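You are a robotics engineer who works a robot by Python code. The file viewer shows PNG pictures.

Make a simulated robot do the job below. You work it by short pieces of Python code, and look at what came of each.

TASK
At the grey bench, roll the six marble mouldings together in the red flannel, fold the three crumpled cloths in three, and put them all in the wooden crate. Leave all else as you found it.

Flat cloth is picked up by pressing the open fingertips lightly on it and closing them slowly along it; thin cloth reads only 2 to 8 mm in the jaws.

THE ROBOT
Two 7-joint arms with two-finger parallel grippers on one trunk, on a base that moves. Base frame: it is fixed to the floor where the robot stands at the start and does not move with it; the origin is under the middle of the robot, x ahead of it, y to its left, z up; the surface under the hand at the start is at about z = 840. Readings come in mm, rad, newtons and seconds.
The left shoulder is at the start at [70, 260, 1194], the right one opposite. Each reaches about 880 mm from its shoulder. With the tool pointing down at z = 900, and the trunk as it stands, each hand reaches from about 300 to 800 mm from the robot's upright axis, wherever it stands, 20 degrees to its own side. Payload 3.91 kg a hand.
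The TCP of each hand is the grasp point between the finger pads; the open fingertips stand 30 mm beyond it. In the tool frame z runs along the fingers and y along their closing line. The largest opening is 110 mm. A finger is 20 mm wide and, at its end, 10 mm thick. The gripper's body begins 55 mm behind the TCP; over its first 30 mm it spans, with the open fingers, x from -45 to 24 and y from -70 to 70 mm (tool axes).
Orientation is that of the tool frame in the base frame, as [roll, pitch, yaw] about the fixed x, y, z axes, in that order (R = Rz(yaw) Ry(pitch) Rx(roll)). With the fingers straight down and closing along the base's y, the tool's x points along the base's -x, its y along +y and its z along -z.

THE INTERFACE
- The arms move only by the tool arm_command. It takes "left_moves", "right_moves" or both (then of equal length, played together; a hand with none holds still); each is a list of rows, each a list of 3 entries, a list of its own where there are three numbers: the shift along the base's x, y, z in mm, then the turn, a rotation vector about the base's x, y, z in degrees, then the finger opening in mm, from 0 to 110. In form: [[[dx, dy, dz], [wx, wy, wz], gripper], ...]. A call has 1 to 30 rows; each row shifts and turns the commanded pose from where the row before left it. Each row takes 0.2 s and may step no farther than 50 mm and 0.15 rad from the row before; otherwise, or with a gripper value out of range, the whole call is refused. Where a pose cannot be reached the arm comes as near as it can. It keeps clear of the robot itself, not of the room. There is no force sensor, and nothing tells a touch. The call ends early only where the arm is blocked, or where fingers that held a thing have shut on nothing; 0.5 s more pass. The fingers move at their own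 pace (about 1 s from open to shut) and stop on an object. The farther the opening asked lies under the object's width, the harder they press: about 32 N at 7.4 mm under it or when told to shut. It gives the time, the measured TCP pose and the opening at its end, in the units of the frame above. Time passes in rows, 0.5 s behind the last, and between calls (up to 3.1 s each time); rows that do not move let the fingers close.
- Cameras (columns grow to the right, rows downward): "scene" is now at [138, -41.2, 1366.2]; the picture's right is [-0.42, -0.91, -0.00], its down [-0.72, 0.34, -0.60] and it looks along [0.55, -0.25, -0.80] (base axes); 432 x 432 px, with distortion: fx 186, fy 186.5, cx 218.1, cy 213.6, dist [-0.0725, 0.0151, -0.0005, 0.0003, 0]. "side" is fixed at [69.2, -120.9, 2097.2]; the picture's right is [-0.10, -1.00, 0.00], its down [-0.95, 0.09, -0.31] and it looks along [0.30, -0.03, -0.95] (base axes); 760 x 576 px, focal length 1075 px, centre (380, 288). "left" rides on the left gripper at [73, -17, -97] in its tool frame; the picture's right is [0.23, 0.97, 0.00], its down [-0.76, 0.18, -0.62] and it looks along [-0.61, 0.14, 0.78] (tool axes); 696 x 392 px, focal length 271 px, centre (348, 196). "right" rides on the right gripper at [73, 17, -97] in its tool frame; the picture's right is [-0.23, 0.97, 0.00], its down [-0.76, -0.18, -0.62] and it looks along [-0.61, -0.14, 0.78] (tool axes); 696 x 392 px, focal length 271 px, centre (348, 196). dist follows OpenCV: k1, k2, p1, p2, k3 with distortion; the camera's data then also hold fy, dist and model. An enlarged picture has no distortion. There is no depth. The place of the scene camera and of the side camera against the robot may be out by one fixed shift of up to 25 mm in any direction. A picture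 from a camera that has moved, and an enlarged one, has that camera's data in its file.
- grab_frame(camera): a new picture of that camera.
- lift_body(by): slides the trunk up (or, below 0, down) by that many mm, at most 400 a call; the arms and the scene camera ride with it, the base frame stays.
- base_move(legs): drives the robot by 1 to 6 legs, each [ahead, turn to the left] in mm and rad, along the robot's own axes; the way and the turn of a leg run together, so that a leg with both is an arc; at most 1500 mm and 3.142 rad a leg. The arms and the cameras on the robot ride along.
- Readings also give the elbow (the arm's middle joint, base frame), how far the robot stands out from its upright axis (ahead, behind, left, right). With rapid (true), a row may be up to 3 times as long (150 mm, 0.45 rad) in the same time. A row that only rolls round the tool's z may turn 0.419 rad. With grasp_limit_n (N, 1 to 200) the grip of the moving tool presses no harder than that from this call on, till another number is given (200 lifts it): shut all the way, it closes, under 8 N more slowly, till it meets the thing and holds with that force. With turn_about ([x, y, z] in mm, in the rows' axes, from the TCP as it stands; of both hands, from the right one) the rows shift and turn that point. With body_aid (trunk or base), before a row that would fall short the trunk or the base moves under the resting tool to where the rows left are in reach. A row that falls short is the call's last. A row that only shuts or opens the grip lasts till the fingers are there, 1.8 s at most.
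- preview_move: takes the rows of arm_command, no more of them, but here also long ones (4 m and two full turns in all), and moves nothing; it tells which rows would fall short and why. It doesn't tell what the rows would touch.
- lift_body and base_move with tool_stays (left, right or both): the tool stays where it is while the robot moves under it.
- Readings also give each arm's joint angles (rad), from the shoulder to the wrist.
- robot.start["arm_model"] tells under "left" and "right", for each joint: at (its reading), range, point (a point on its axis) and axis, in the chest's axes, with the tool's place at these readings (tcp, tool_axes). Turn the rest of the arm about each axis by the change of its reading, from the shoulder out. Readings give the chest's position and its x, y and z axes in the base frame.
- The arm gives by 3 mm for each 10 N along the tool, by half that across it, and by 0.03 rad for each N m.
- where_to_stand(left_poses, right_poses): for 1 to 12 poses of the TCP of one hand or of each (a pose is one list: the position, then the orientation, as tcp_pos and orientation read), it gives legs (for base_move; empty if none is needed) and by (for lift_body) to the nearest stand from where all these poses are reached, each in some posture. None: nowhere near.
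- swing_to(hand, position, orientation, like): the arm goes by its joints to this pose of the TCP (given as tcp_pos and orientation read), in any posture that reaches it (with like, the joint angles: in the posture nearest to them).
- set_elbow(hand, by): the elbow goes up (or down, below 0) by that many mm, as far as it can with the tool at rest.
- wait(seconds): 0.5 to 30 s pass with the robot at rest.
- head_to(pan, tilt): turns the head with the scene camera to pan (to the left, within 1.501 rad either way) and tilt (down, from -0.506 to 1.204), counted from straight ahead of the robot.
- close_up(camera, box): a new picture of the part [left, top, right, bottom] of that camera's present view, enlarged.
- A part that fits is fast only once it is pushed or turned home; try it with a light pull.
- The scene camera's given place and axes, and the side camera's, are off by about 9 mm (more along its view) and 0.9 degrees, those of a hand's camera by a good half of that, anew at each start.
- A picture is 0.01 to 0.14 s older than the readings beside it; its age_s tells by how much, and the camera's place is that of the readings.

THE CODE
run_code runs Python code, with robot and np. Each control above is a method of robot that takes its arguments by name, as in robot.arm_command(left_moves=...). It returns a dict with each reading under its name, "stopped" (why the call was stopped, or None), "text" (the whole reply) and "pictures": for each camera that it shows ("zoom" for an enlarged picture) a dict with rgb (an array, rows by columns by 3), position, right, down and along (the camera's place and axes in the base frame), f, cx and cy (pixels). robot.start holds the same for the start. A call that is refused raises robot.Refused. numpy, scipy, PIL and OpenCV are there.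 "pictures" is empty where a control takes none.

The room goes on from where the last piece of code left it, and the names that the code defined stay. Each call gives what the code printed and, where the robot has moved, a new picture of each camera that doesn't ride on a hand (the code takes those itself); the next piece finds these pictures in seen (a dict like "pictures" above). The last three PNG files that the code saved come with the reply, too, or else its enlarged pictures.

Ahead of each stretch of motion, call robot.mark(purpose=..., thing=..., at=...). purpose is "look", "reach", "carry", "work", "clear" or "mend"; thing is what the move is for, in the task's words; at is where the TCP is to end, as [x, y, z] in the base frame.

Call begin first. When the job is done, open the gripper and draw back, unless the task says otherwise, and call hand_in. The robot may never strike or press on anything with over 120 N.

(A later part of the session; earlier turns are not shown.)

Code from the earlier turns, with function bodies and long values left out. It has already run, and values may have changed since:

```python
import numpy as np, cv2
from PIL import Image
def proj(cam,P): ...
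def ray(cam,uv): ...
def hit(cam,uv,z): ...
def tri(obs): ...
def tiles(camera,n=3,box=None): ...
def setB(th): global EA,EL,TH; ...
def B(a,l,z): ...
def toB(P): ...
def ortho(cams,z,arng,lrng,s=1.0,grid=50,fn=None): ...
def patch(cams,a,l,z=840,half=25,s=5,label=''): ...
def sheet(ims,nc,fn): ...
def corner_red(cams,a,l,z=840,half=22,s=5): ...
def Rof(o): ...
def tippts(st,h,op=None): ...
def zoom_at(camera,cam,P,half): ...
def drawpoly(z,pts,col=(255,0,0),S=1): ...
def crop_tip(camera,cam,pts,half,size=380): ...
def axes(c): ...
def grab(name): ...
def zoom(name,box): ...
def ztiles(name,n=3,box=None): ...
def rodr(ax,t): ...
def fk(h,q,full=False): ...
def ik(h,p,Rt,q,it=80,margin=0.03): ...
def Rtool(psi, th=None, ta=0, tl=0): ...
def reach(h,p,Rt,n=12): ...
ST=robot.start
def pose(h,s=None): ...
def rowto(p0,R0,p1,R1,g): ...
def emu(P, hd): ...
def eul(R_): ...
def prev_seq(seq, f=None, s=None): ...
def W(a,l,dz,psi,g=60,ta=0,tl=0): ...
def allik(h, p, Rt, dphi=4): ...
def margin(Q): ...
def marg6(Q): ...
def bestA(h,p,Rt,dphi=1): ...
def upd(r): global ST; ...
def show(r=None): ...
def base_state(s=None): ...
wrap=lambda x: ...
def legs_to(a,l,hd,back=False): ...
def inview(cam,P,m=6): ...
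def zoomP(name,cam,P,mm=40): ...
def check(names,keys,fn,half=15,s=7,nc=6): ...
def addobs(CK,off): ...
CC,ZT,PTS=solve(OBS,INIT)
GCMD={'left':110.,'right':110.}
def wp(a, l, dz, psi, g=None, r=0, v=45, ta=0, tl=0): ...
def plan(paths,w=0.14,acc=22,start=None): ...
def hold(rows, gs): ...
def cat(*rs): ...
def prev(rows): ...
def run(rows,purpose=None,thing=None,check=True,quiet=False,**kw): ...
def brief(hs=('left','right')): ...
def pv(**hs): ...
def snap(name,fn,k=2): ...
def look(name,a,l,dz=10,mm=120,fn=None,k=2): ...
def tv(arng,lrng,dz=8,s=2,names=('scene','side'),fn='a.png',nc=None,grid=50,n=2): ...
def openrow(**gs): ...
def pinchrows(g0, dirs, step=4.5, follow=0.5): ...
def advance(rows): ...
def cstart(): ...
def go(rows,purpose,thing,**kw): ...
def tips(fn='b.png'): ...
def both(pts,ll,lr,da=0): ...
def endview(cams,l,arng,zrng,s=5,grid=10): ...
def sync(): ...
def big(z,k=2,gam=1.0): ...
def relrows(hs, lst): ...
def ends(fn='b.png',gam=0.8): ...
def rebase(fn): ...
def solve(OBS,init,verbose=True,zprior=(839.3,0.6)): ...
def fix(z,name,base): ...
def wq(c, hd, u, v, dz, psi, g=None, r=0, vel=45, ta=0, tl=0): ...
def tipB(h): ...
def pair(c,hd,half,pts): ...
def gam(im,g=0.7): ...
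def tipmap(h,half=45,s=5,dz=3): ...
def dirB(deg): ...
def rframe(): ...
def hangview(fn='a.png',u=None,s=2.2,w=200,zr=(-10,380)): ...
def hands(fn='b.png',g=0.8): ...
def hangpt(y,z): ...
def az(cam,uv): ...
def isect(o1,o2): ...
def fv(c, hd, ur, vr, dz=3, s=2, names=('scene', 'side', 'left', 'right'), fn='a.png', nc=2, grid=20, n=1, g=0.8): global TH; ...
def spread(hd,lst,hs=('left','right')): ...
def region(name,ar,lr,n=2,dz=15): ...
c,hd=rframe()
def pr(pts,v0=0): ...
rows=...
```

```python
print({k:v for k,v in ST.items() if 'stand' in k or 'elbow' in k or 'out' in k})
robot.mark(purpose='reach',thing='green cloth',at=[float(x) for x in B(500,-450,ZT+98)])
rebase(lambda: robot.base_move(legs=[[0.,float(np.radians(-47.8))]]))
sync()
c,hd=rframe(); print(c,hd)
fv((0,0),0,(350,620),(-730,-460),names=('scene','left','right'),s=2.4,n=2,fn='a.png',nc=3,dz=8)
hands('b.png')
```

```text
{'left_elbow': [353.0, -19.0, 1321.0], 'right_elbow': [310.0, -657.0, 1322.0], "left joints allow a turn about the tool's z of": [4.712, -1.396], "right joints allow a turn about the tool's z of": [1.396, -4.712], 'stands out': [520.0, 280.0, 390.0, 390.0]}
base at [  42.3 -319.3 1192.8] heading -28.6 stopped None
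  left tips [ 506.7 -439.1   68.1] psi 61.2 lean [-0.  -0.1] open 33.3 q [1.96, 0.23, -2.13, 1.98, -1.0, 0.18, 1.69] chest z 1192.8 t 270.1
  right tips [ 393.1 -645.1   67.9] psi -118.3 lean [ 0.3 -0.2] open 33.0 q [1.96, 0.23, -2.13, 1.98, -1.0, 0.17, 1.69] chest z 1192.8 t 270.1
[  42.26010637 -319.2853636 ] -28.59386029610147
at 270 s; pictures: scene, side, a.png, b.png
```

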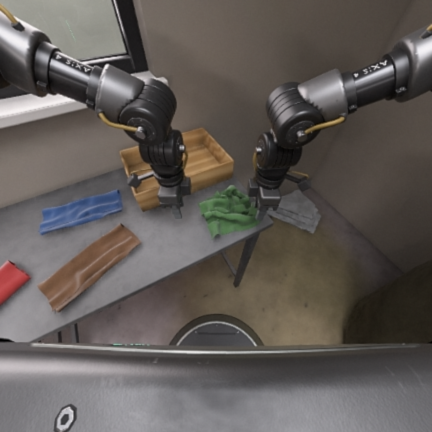

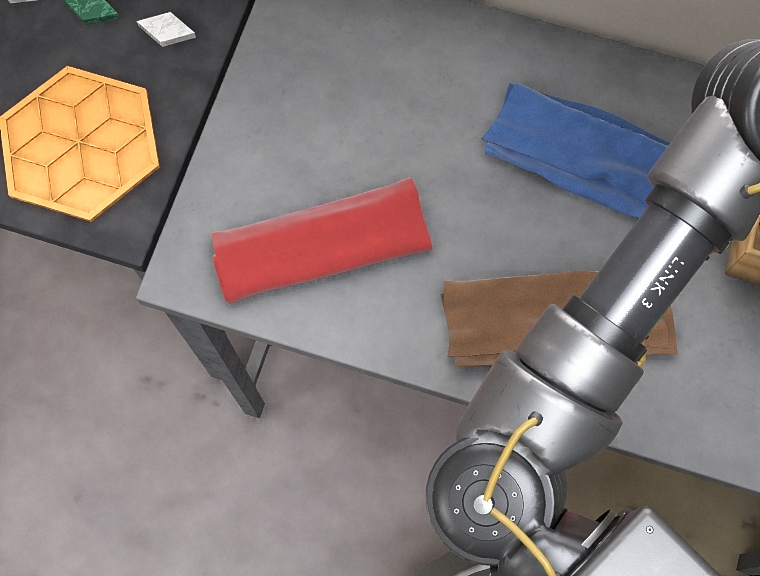

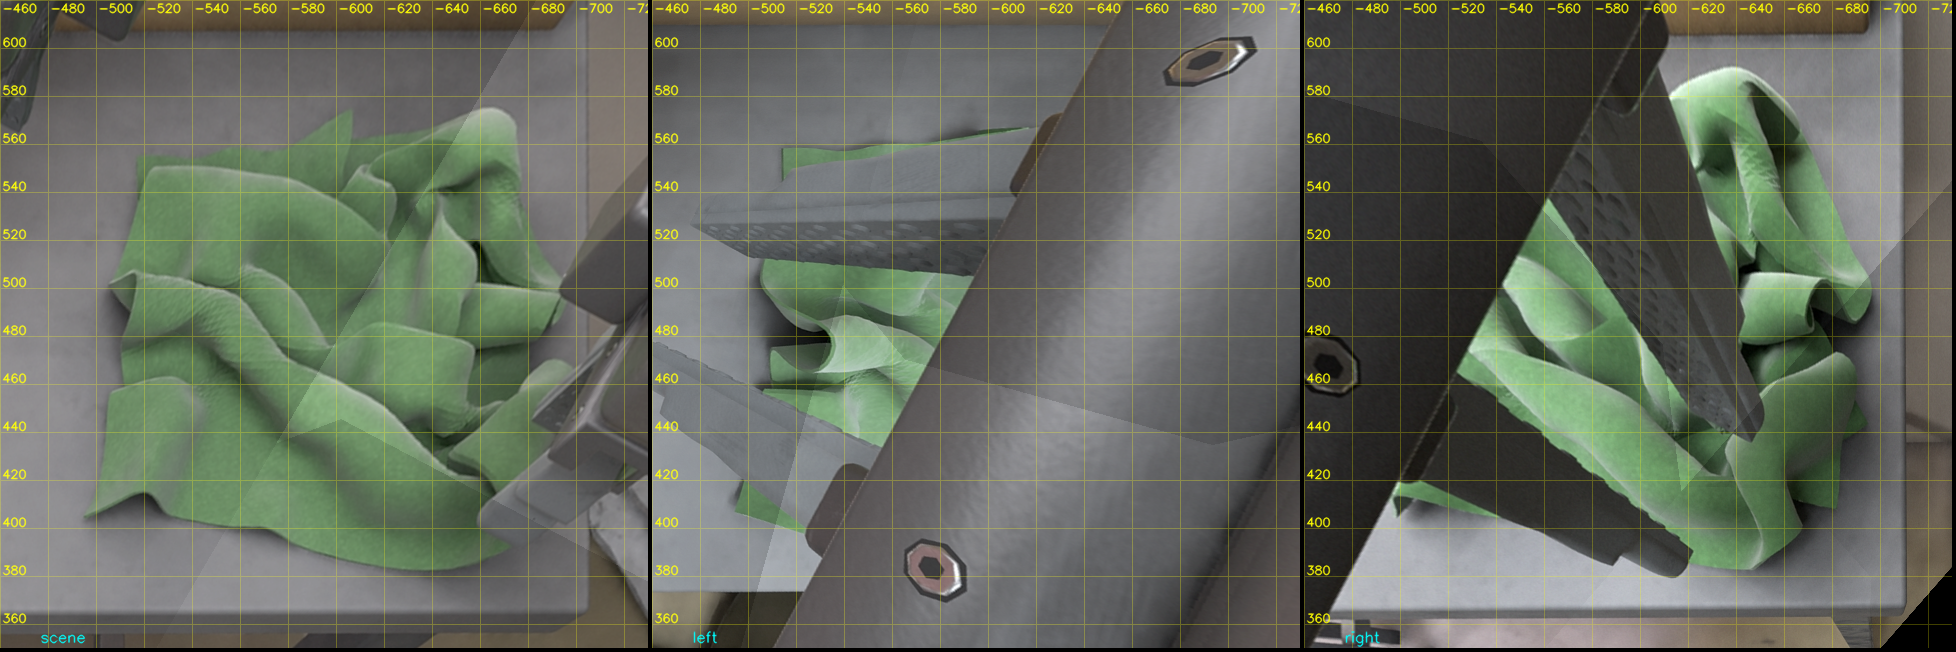

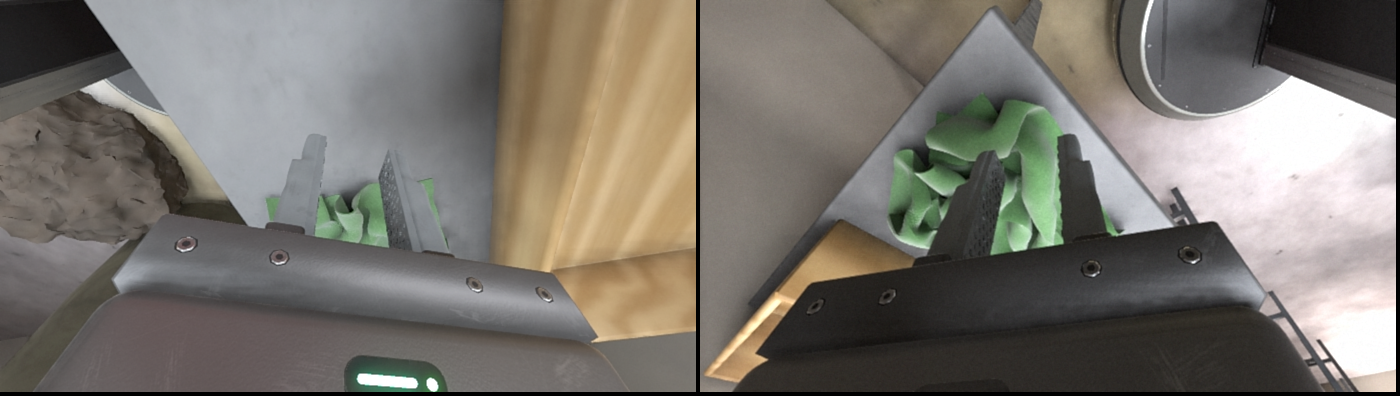

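```python
z=zoom('right',[180,70,400,260]); Image.fromarray(big(z,2,0.85)).save('a.png')
z=zoom('left',[250,160,470,260]); Image.fromarray(big(z,2,0.7)).save('b.png')
z=look('scene',450,-620,10,150); Image.fromarray(big(z,2,0.7)).save('c.png')
```

```text
at 270 s; pictures: a.png, b.png, c.png
```

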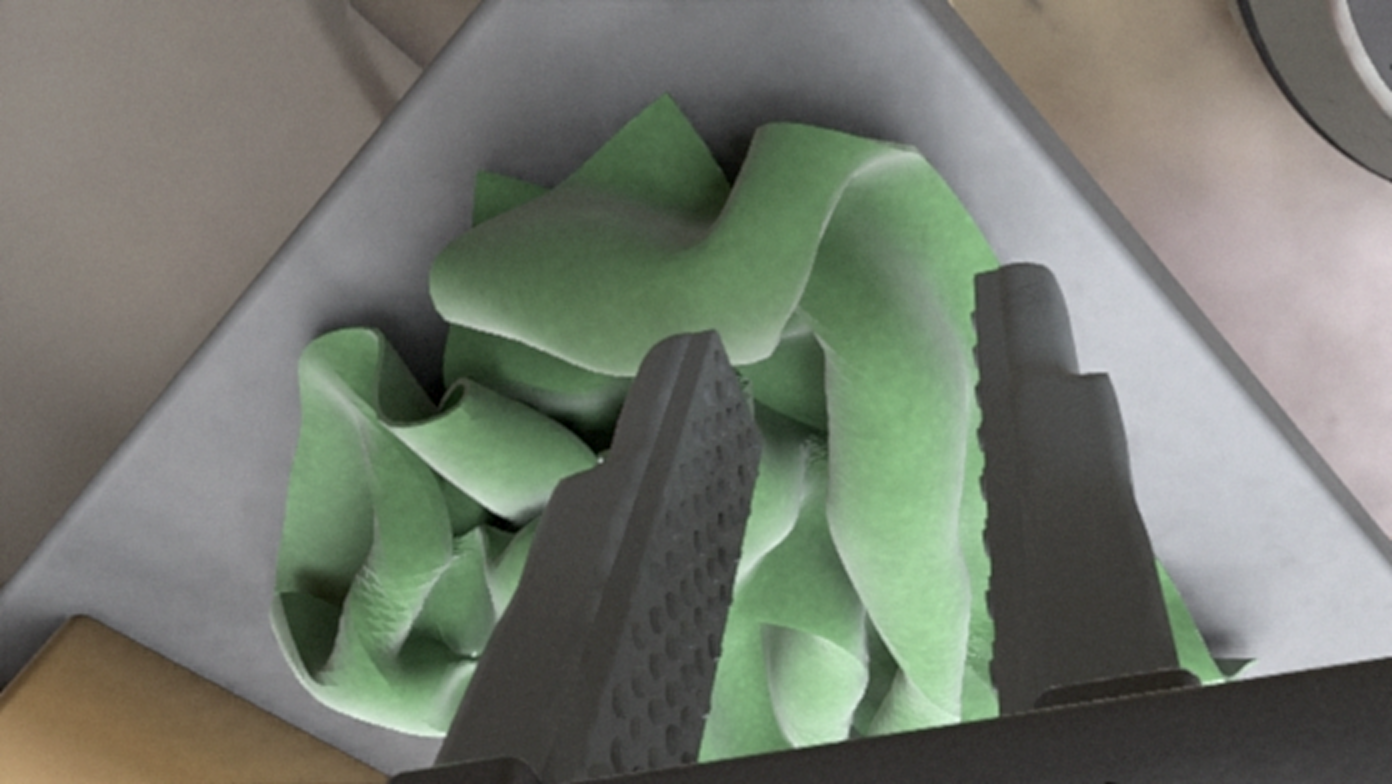

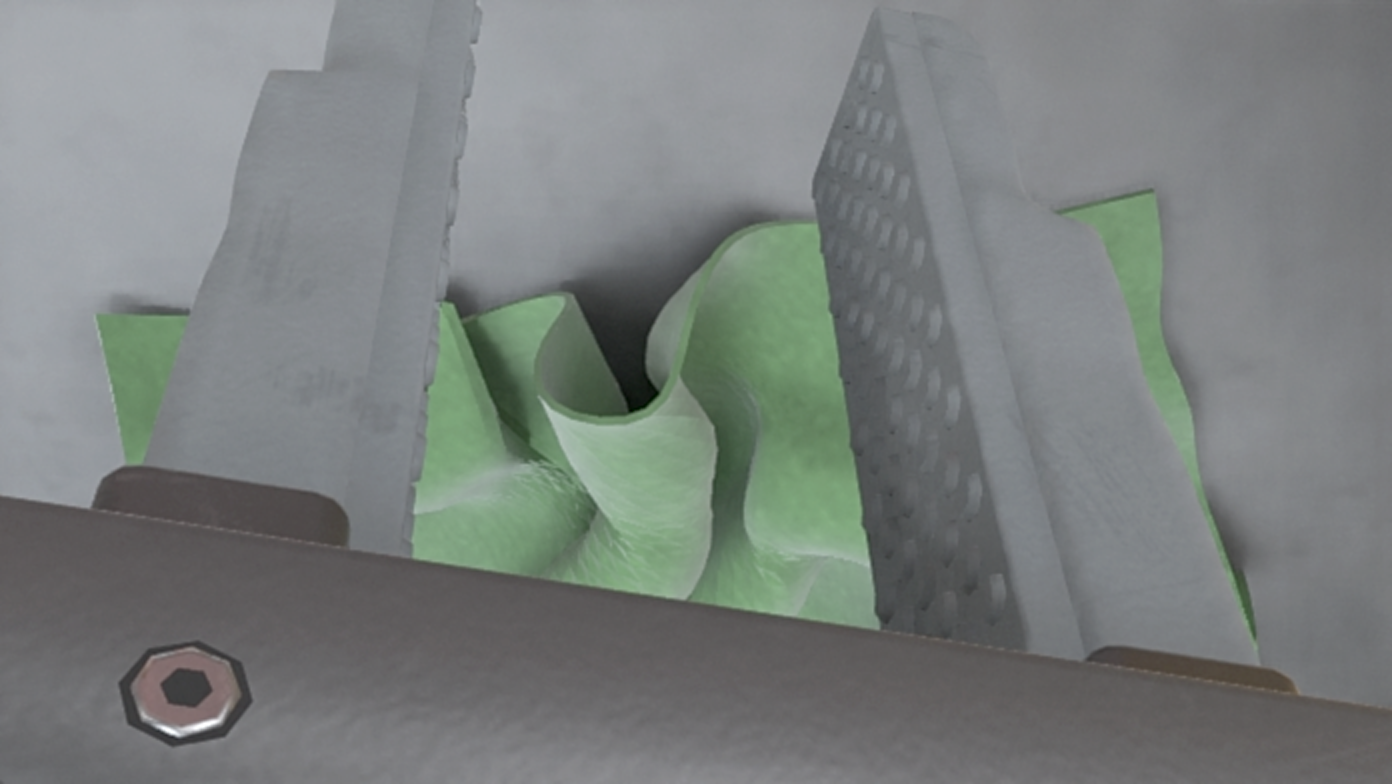

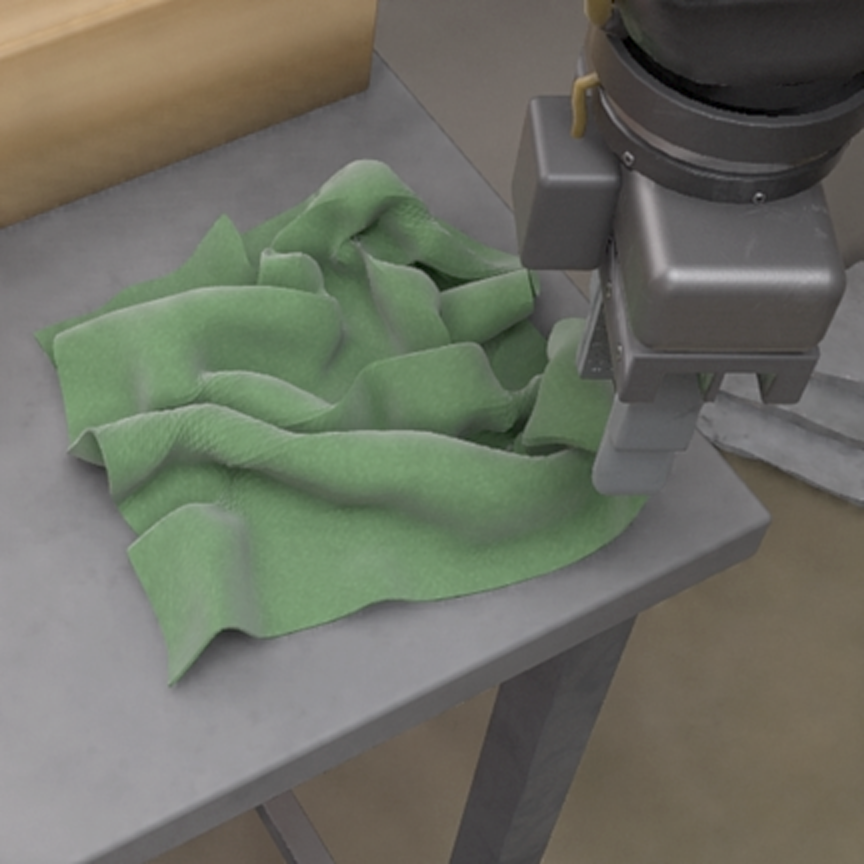

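```python
paths={'left':[wp(450,-490,52,75,g=32,r=20,v=25),wp(429,-510,24,80,g=30,v=16)],
       'right':[wp(404,-700,56,-98,g=10,r=15,v=25),wp(411,-712,22,-90,g=0,v=16)]}
go(paths,'reach','green cloth')
brief()
tips('b.png'); sheet([tipmap('left',half=55,s=6),tipmap('right',half=55,s=6)],2,'a.png')
```

```text
rows 7
  left tips [ 428.6 -510.3   24.1] psi 80.2 lean [0.  0.2] open 30.3 q [1.83, -0.03, -2.07, 1.87, -1.02, 0.11, 2.2] chest z 1193.2 t 272.0
  right tips [ 411.2 -712.7   21.8] psi -90.0 lean [-0.1  0.2] open 0.0 q [1.85, 0.32, -2.2, 1.8, -0.99, 0.15, 0.94] chest z 1193.2 t 272.0
   meas-cmd {'left': [-0.4, -0.4, 0.1], 'right': [0.3, -0.9, -0.2]}
  left tips [ 428.6 -510.3   24.1] psi 80.2 lean [0.  0.2] open 30.3 q [1.83, -0.03, -2.07, 1.87, -1.02, 0.11, 2.2] chest z 1193.2 t 272.0
  right tips [ 411.2 -712.7   21.8] psi -90.0 lean [-0.1  0.2] open 0.0 q [1.85, 0.32, -2.2, 1.8, -0.99, 0.15, 0.94] chest z 1193.2 t 272.0
at 272 s; pictures: scene, side, b.png, a.png
```

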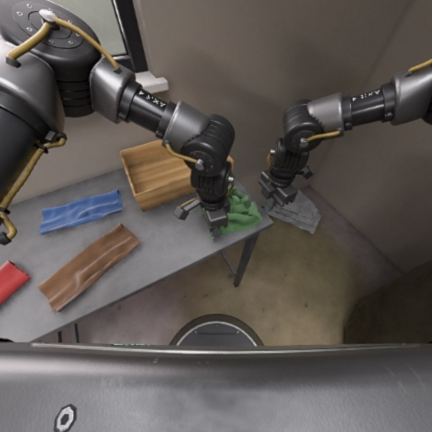

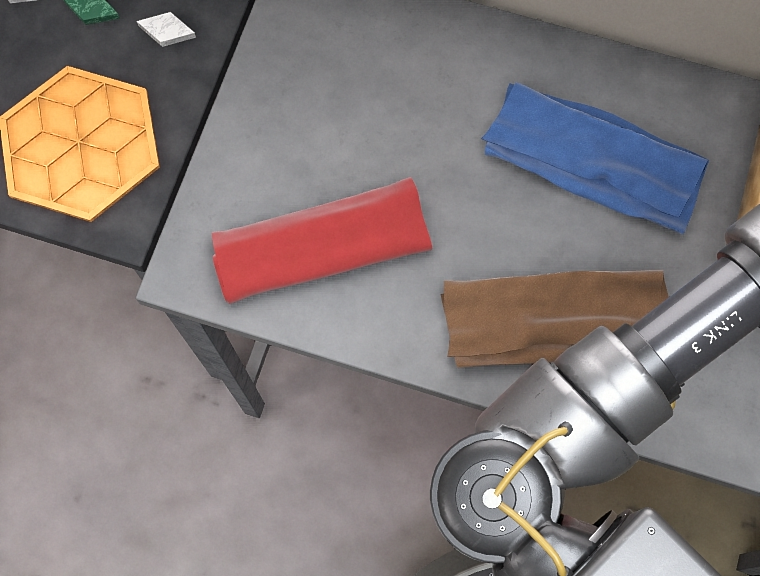

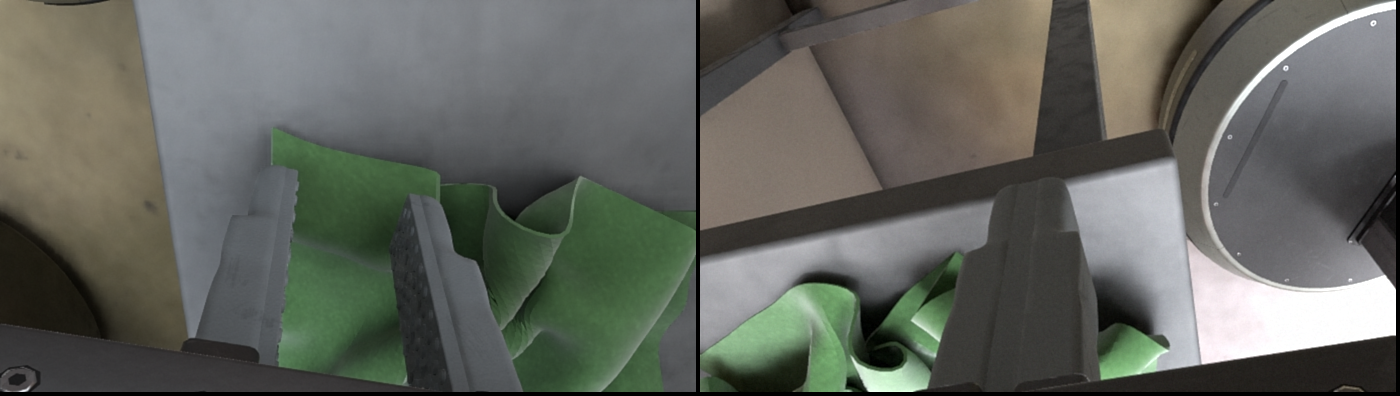

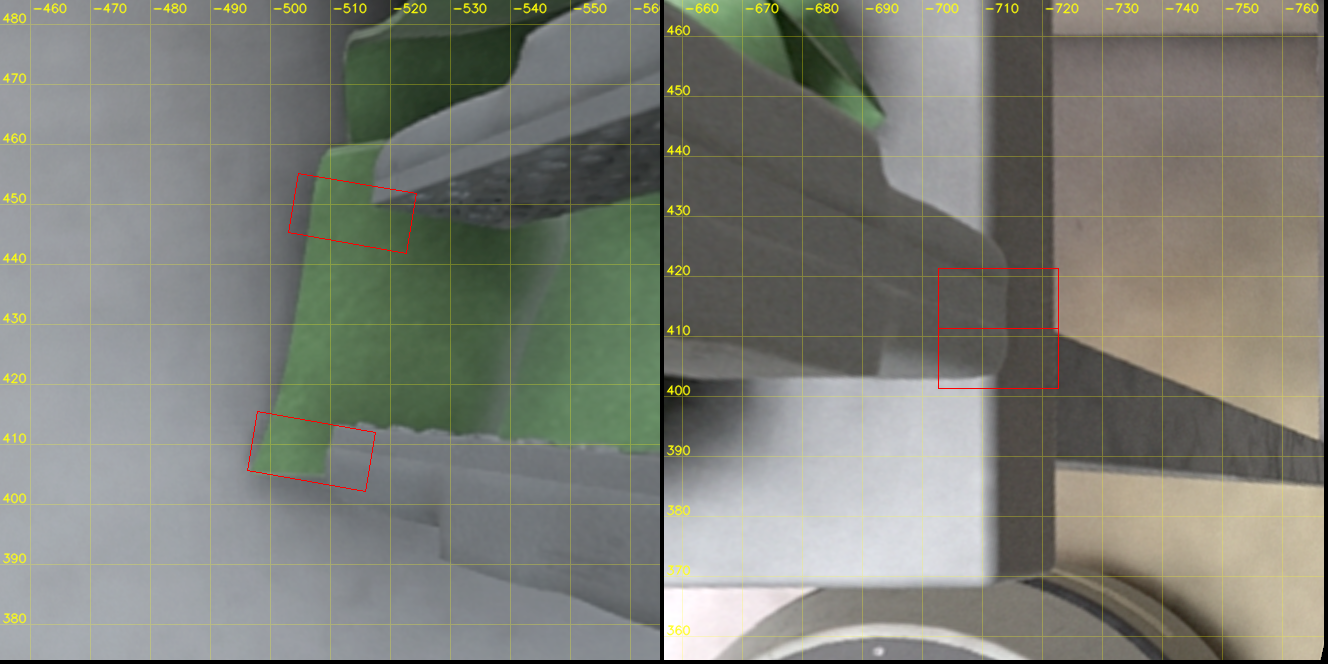

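```python
paths={'left':[wp(426,-511,12,79,g=29,r=4,v=8),wp(425.5,-511.5,7,79,g=29,r=2,v=5),wp(425.5,-511.5,-0.2,79,g=29,v=3)],
       'right':[wp(412,-703,7,-90,g=0,r=4,v=8),wp(415,-680,6,-90,g=0,r=2,v=7),wp(415,-680,0.8,-90,g=0,v=3)]}
go(paths,'reach','green cloth')
brief()
tips('b.png'); sheet([tipmap('left',half=55,s=6),tipmap('right',half=55,s=6)],2,'a.png')
```

```text
rows 8
  left tips [ 425.6 -511.6    3.4] psi 79.2 lean [0.4 0.2] open 29.2 q [1.79, -0.05, -2.09, 1.85, -1.01, 0.07, 2.17] chest z 1193.4 t 274.0
  right tips [ 414.4 -680.1    3.2] psi -90.1 lean [0.1 0.1] open 0.0 q [1.8, 0.25, -2.17, 1.8, -0.99, 0.1, 1.01] chest z 1193.4 t 274.0
   meas-cmd {'left': [-0.2, -0.2, 3.6], 'right': [-0.6, -0.2, 2.4]}
  left tips [ 425.6 -511.6    3.4] psi 79.2 lean [0.4 0.2] open 29.2 q [1.79, -0.05, -2.09, 1.85, -1.01, 0.07, 2.17] chest z 1193.4 t 274.0
  right tips [ 414.4 -680.1    3.2] psi -90.1 lean [0.1 0.1] open 0.0 q [1.8, 0.25, -2.17, 1.8, -0.99, 0.1, 1.01] chest z 1193.4 t 274.0
at 274 s; pictures: scene, side, b.png, a.png
```

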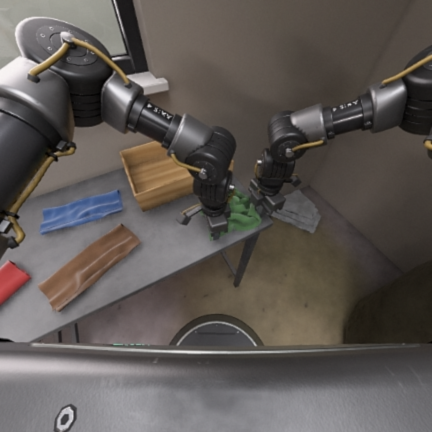

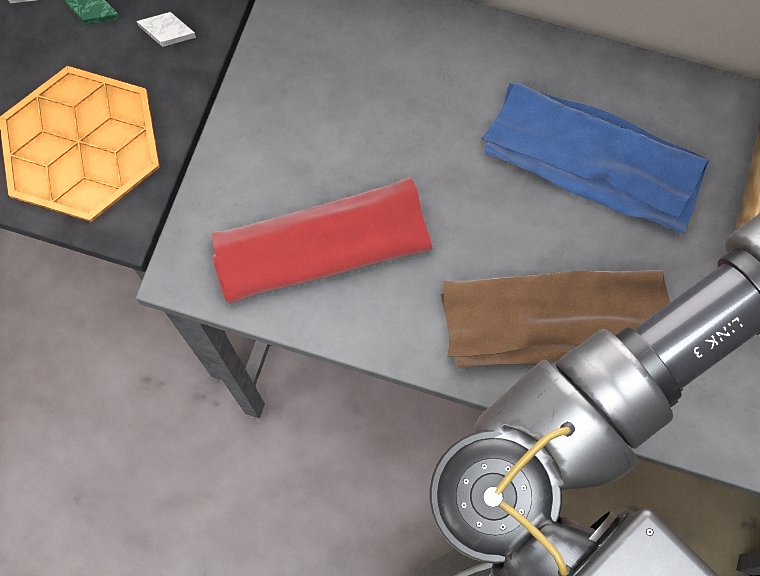

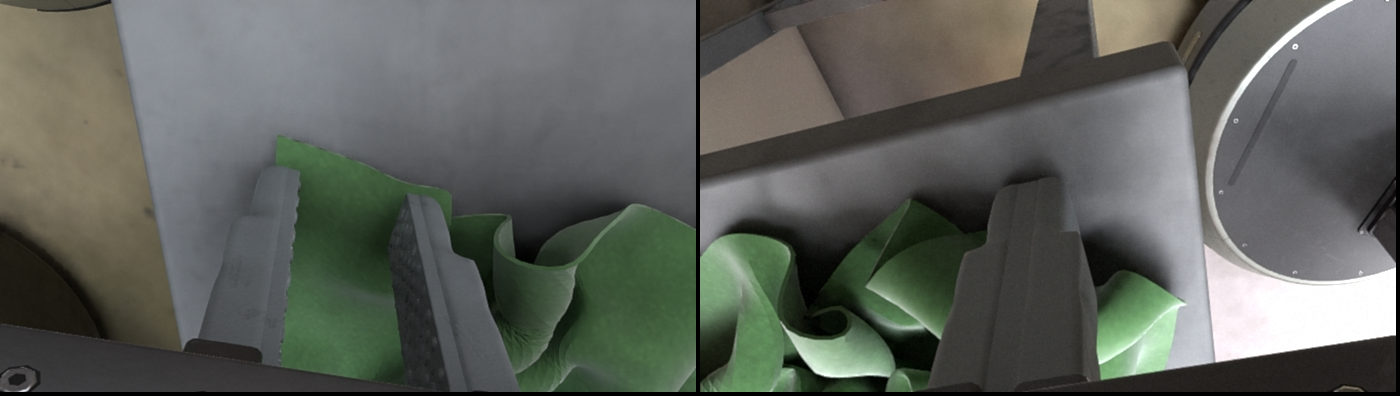

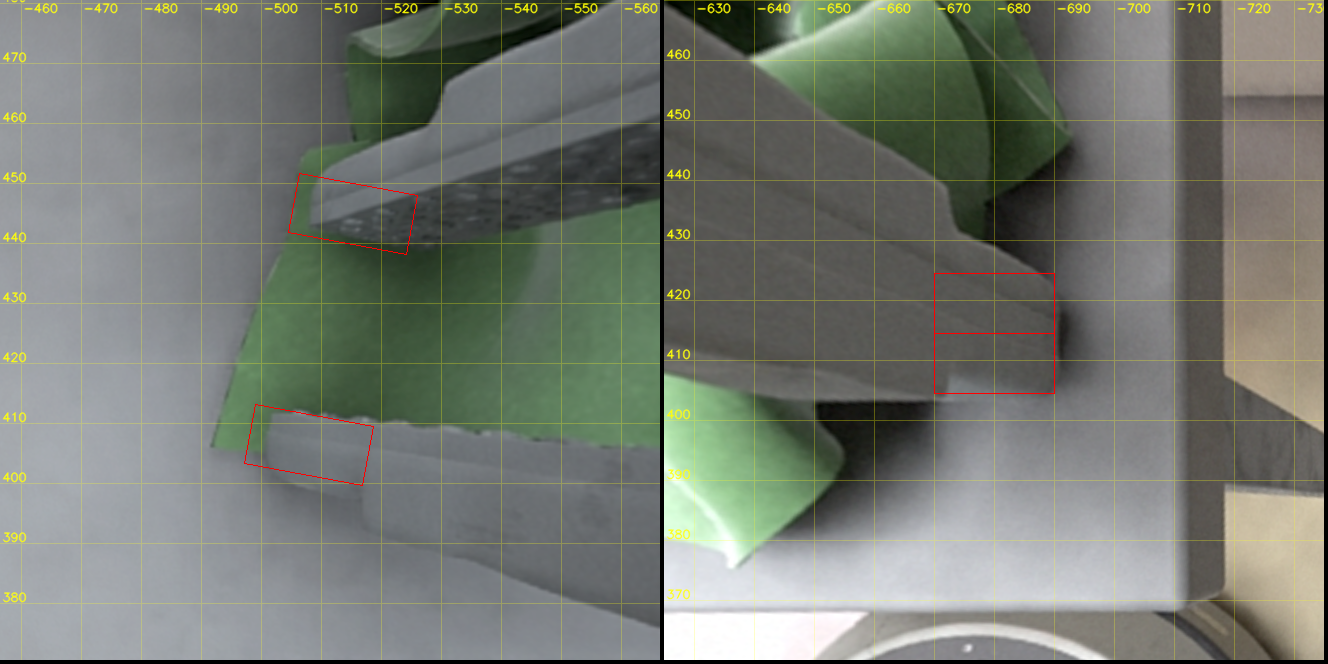

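```python
go(pinchrows(29,{'left':dirB(-11)}),'reach','green cloth')
op=ST['left']['opening'] if isinstance(ST.get('left'),dict) else None
print([k for k in ST if 'open' in k or 'grip' in k])
tips('b.png')
```

```text
rows 7
  left tips [ 436.5 -514.6    3.5] psi 79.2 lean [0.1 0.1] open 0.0 q [1.79, -0.04, -2.09, 1.82, -1.01, 0.09, 2.13] chest z 1193.2 t 280.4
   meas-cmd {'left': [-1.3, -0.7, 3.7]}
['left_opening', 'right_opening']
at 280 s; pictures: scene, side, b.png
```

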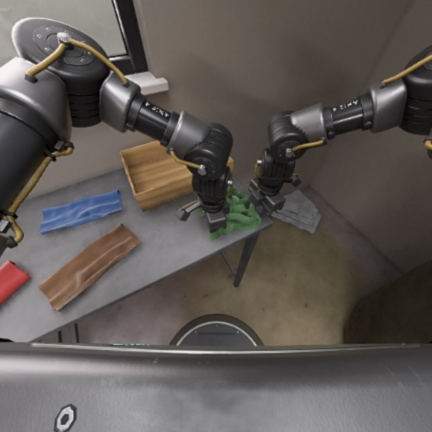

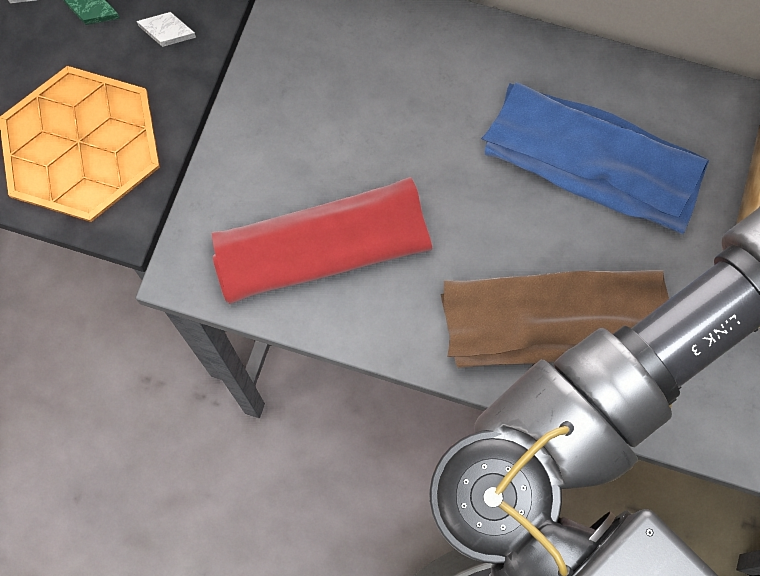

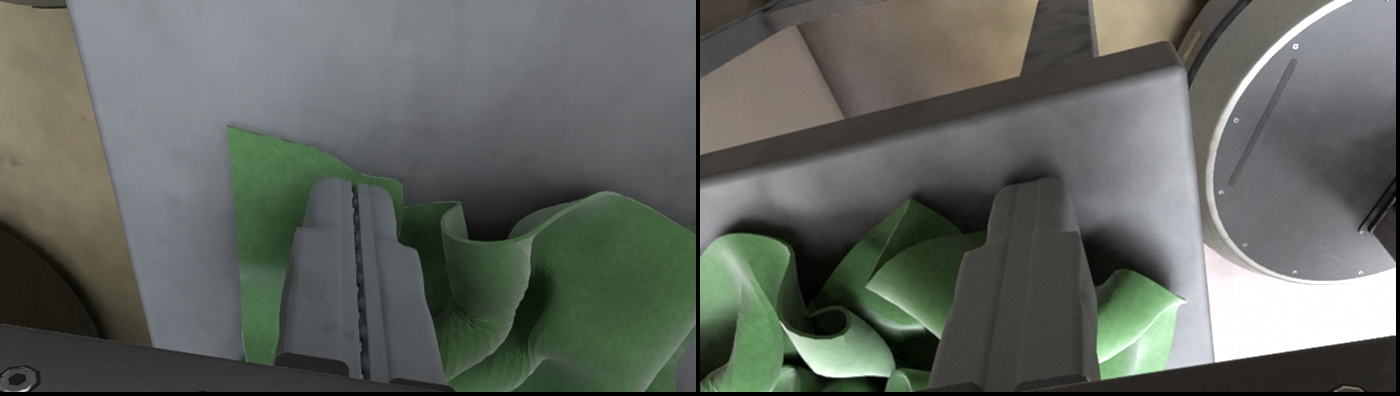

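```python
R_=Rtool(76,None,5,0); print(toB(R_[:,2]))
sg=1 if toB(R_[:,2])[0]>0 else -1
GCMD['left']=0.
es=np.array([np.cos(np.radians(-13)),np.sin(np.radians(-13))]); et=np.array([es[1],-es[0]]); c0=np.array([406,-492.])
p=c0+es*28+et*13; q=p+np.array([-19,4.]); print(p,q)
paths={'left':[wp(436,-514,8,79,g=0,r=2,v=6),wp(p[0],p[1],10,77,g=32,ta=5*sg,tl=-1*sg,r=2,v=8),wp(p[0],p[1],2.7,77,g=32,ta=5*sg,tl=-1*sg,v=4),wp(q[0],q[1],2.7,77,g=32,ta=5*sg,tl=-1*sg,v=6)]}
print(toB(paths['left'][2]['R'][:,2]),toB(paths['left'][2]['R'][:,0]))
go(paths,'mend','green cloth')
tips('b.png'); sheet([tipmap('left',half=55,s=6),tipmap('right',half=55,s=6)],2,'a.png')
```

```text
[ 8.71557427e-02 -3.58745113e-18 -9.96194698e-01]
[ 430.35799811 -510.96544036] [ 411.35799811 -506.96544036]
[ 0.08715132 -0.01743026 -0.99604259] [0.22483661 0.97439295 0.00262125]
rows 9
  left tips [ 412.1 -507.5    4.5] psi 77.1 lean [ 5.2 -1.1] open 32.0 q [1.8, -0.1, -2.08, 1.94, -1.06, -0.04, 2.26] chest z 1193.1 t 282.6
   meas-cmd {'left': [0.6, -0.5, 1.8]}
at 283 s; pictures: scene, side, b.png, a.png
```

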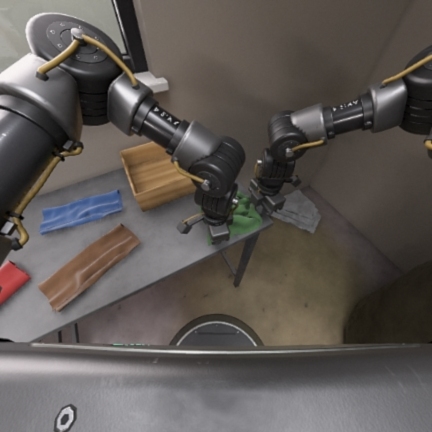

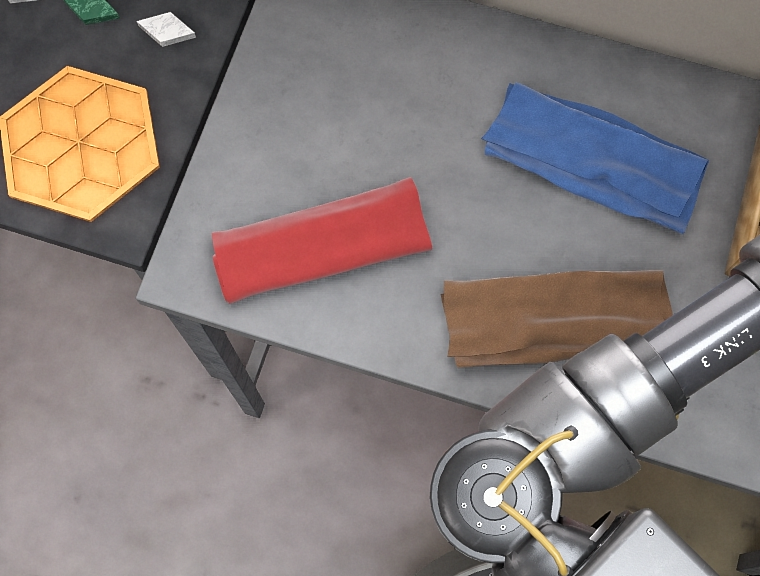

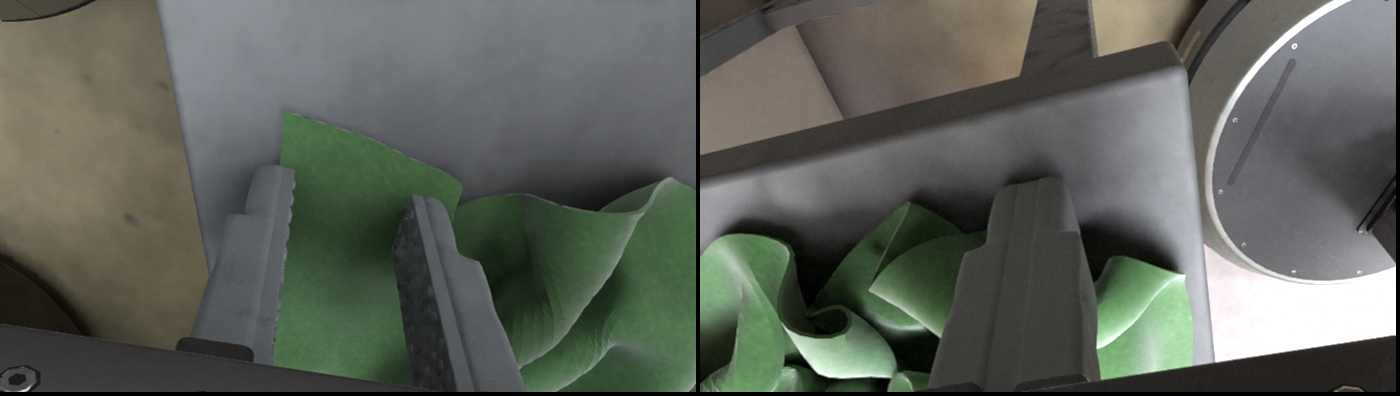

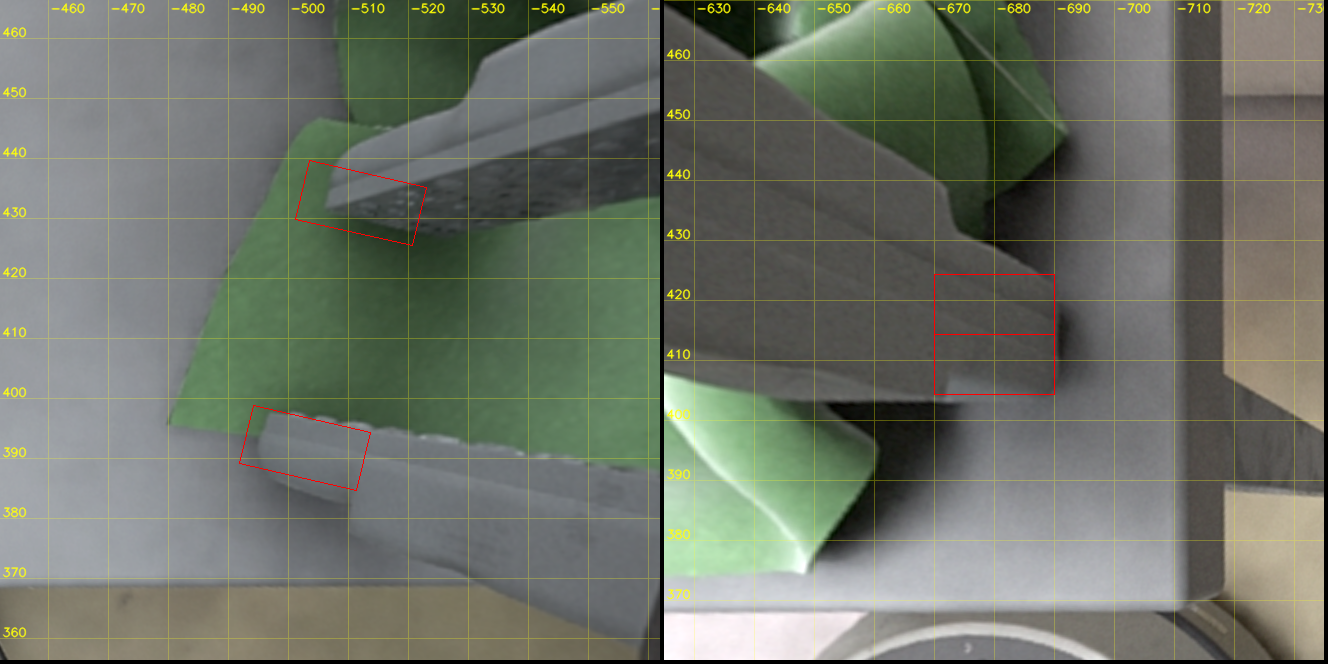

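```python
p=(419.8,-500.5); kw=dict(ta=2.65,tl=-0.55)
paths={'left':[wp(412,-507,8,77,g=32,ta=5,tl=-1,r=2,v=6),wp(p[0],p[1],8,78,g=27,r=2,v=6,**kw),wp(p[0],p[1],0.2,78,g=27,v=3,**kw)]}
rows=plan(paths,start=cstart())
pr_=pinchrows(27,{'left':dirB(-12)})
print([r[2] for r in pr_['left']])
rows['left']+=pr_['left'][:3]
go(rows,'mend','green cloth')
tips('b.png')
```

```text
[22.5, 18.0, 13.5, 9.0, 4.5, 0.0, 0.0]
rows 9
  left tips [ 424.2 -502.4    3.4] psi 78.1 lean [ 2.6 -0.5] open 12.6 q [1.8, -0.05, -2.09, 1.91, -1.02, 0.01, 2.2] chest z 1193.5 t 284.6
   meas-cmd {'left': [-2.1, -0.5, 3.2]}
at 285 s; pictures: scene, side, b.png
```

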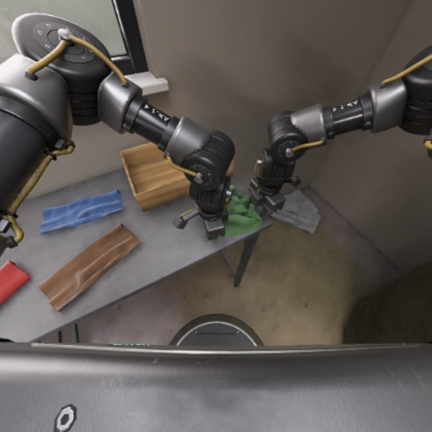

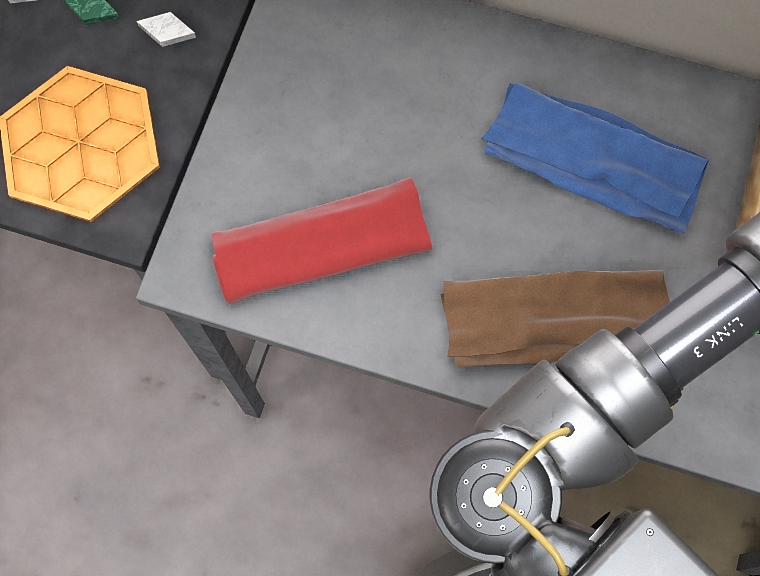

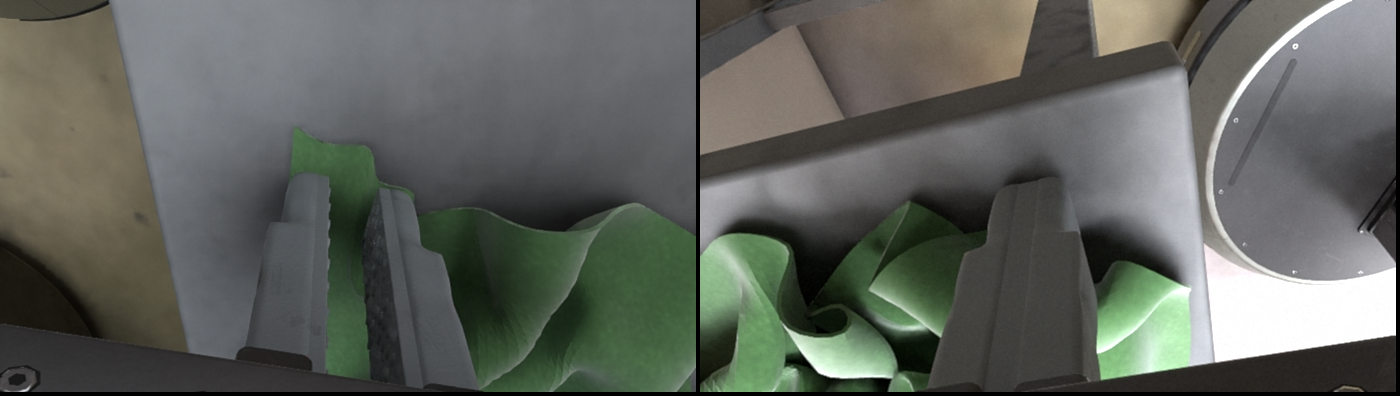

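```python
go({'left':pr_['left'][3:]},'mend','green cloth')
tips('b.png')
```

```text
rows 4
  left tips [ 430.1 -504.     3.3] psi 78.1 lean [ 2.9 -0.8] open 1.4 q [1.8, -0.04, -2.1, 1.9, -1.02, 0.01, 2.18] chest z 1193.5 t 286.3
   meas-cmd {'left': [-1.1, -0.9, 3.1]}
at 286 s; pictures: scene, side, b.png
```

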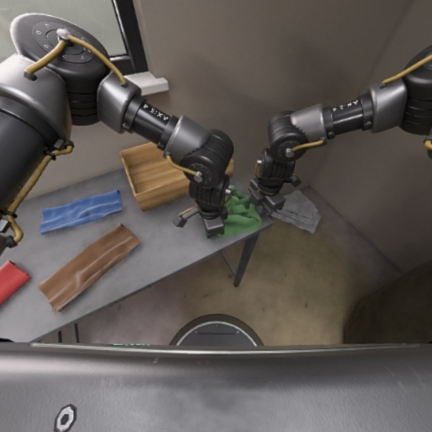

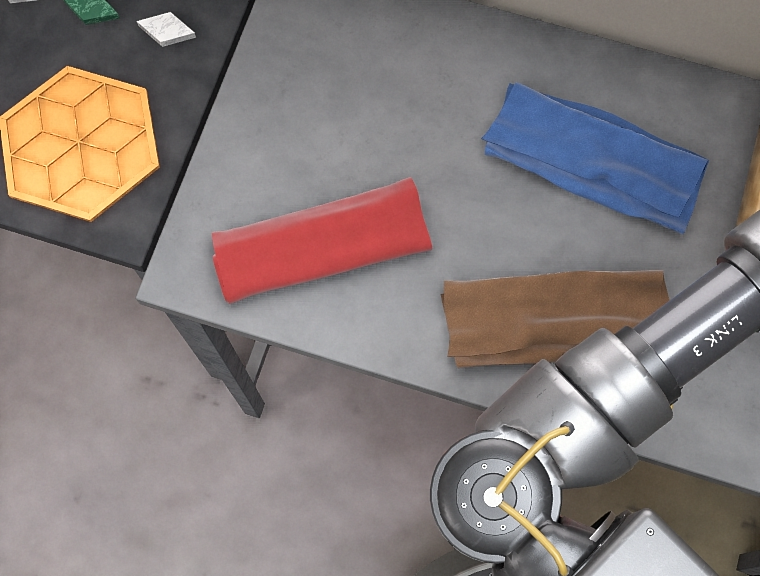

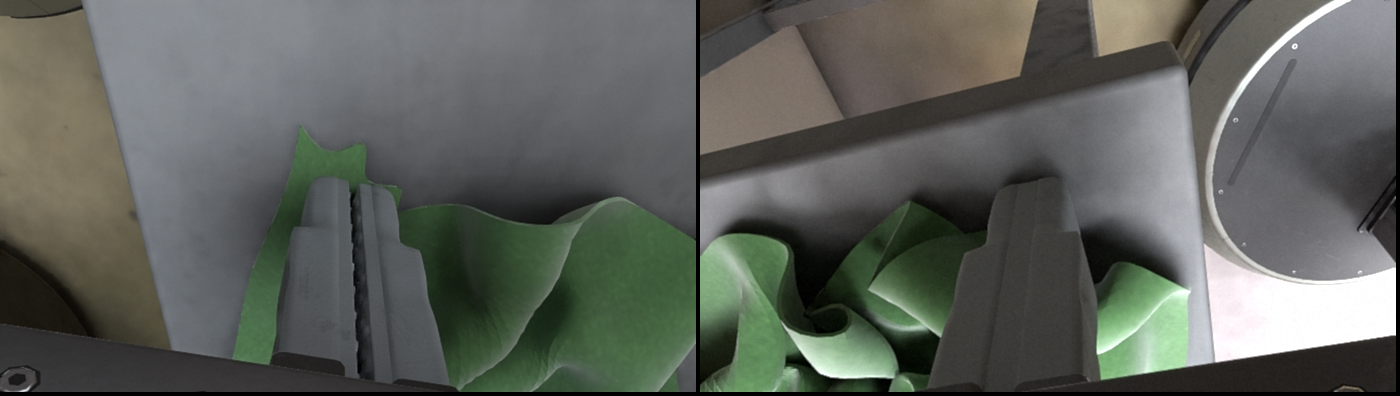

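```python
paths={'left':[wp(430,-501,14,80,r=6,v=6,ta=1.5),wp(428,-450,22,88,v=12)]}
go(paths,'work','green cloth')
tips('b.png'); fv((0,0),0,(350,620),(-730,-400),names=('scene',),s=2.6,n=2,fn='a.png',nc=1,dz=8)
Image.fromarray(tipmap('right',half=55,s=6)).save('c.png')
```

```text
rows 7
  left tips [ 427.5 -450.6   22.3] psi 88.2 lean [-0.   0.1] open 1.4 q [1.83, 0.09, -2.08, 2.08, -1.03, 0.01, 2.39] chest z 1193.8 t 288.2
   meas-cmd {'left': [-0.5, -0.7, 0.3]}
at 288 s; pictures: scene, side, b.png, a.png, c.png
```

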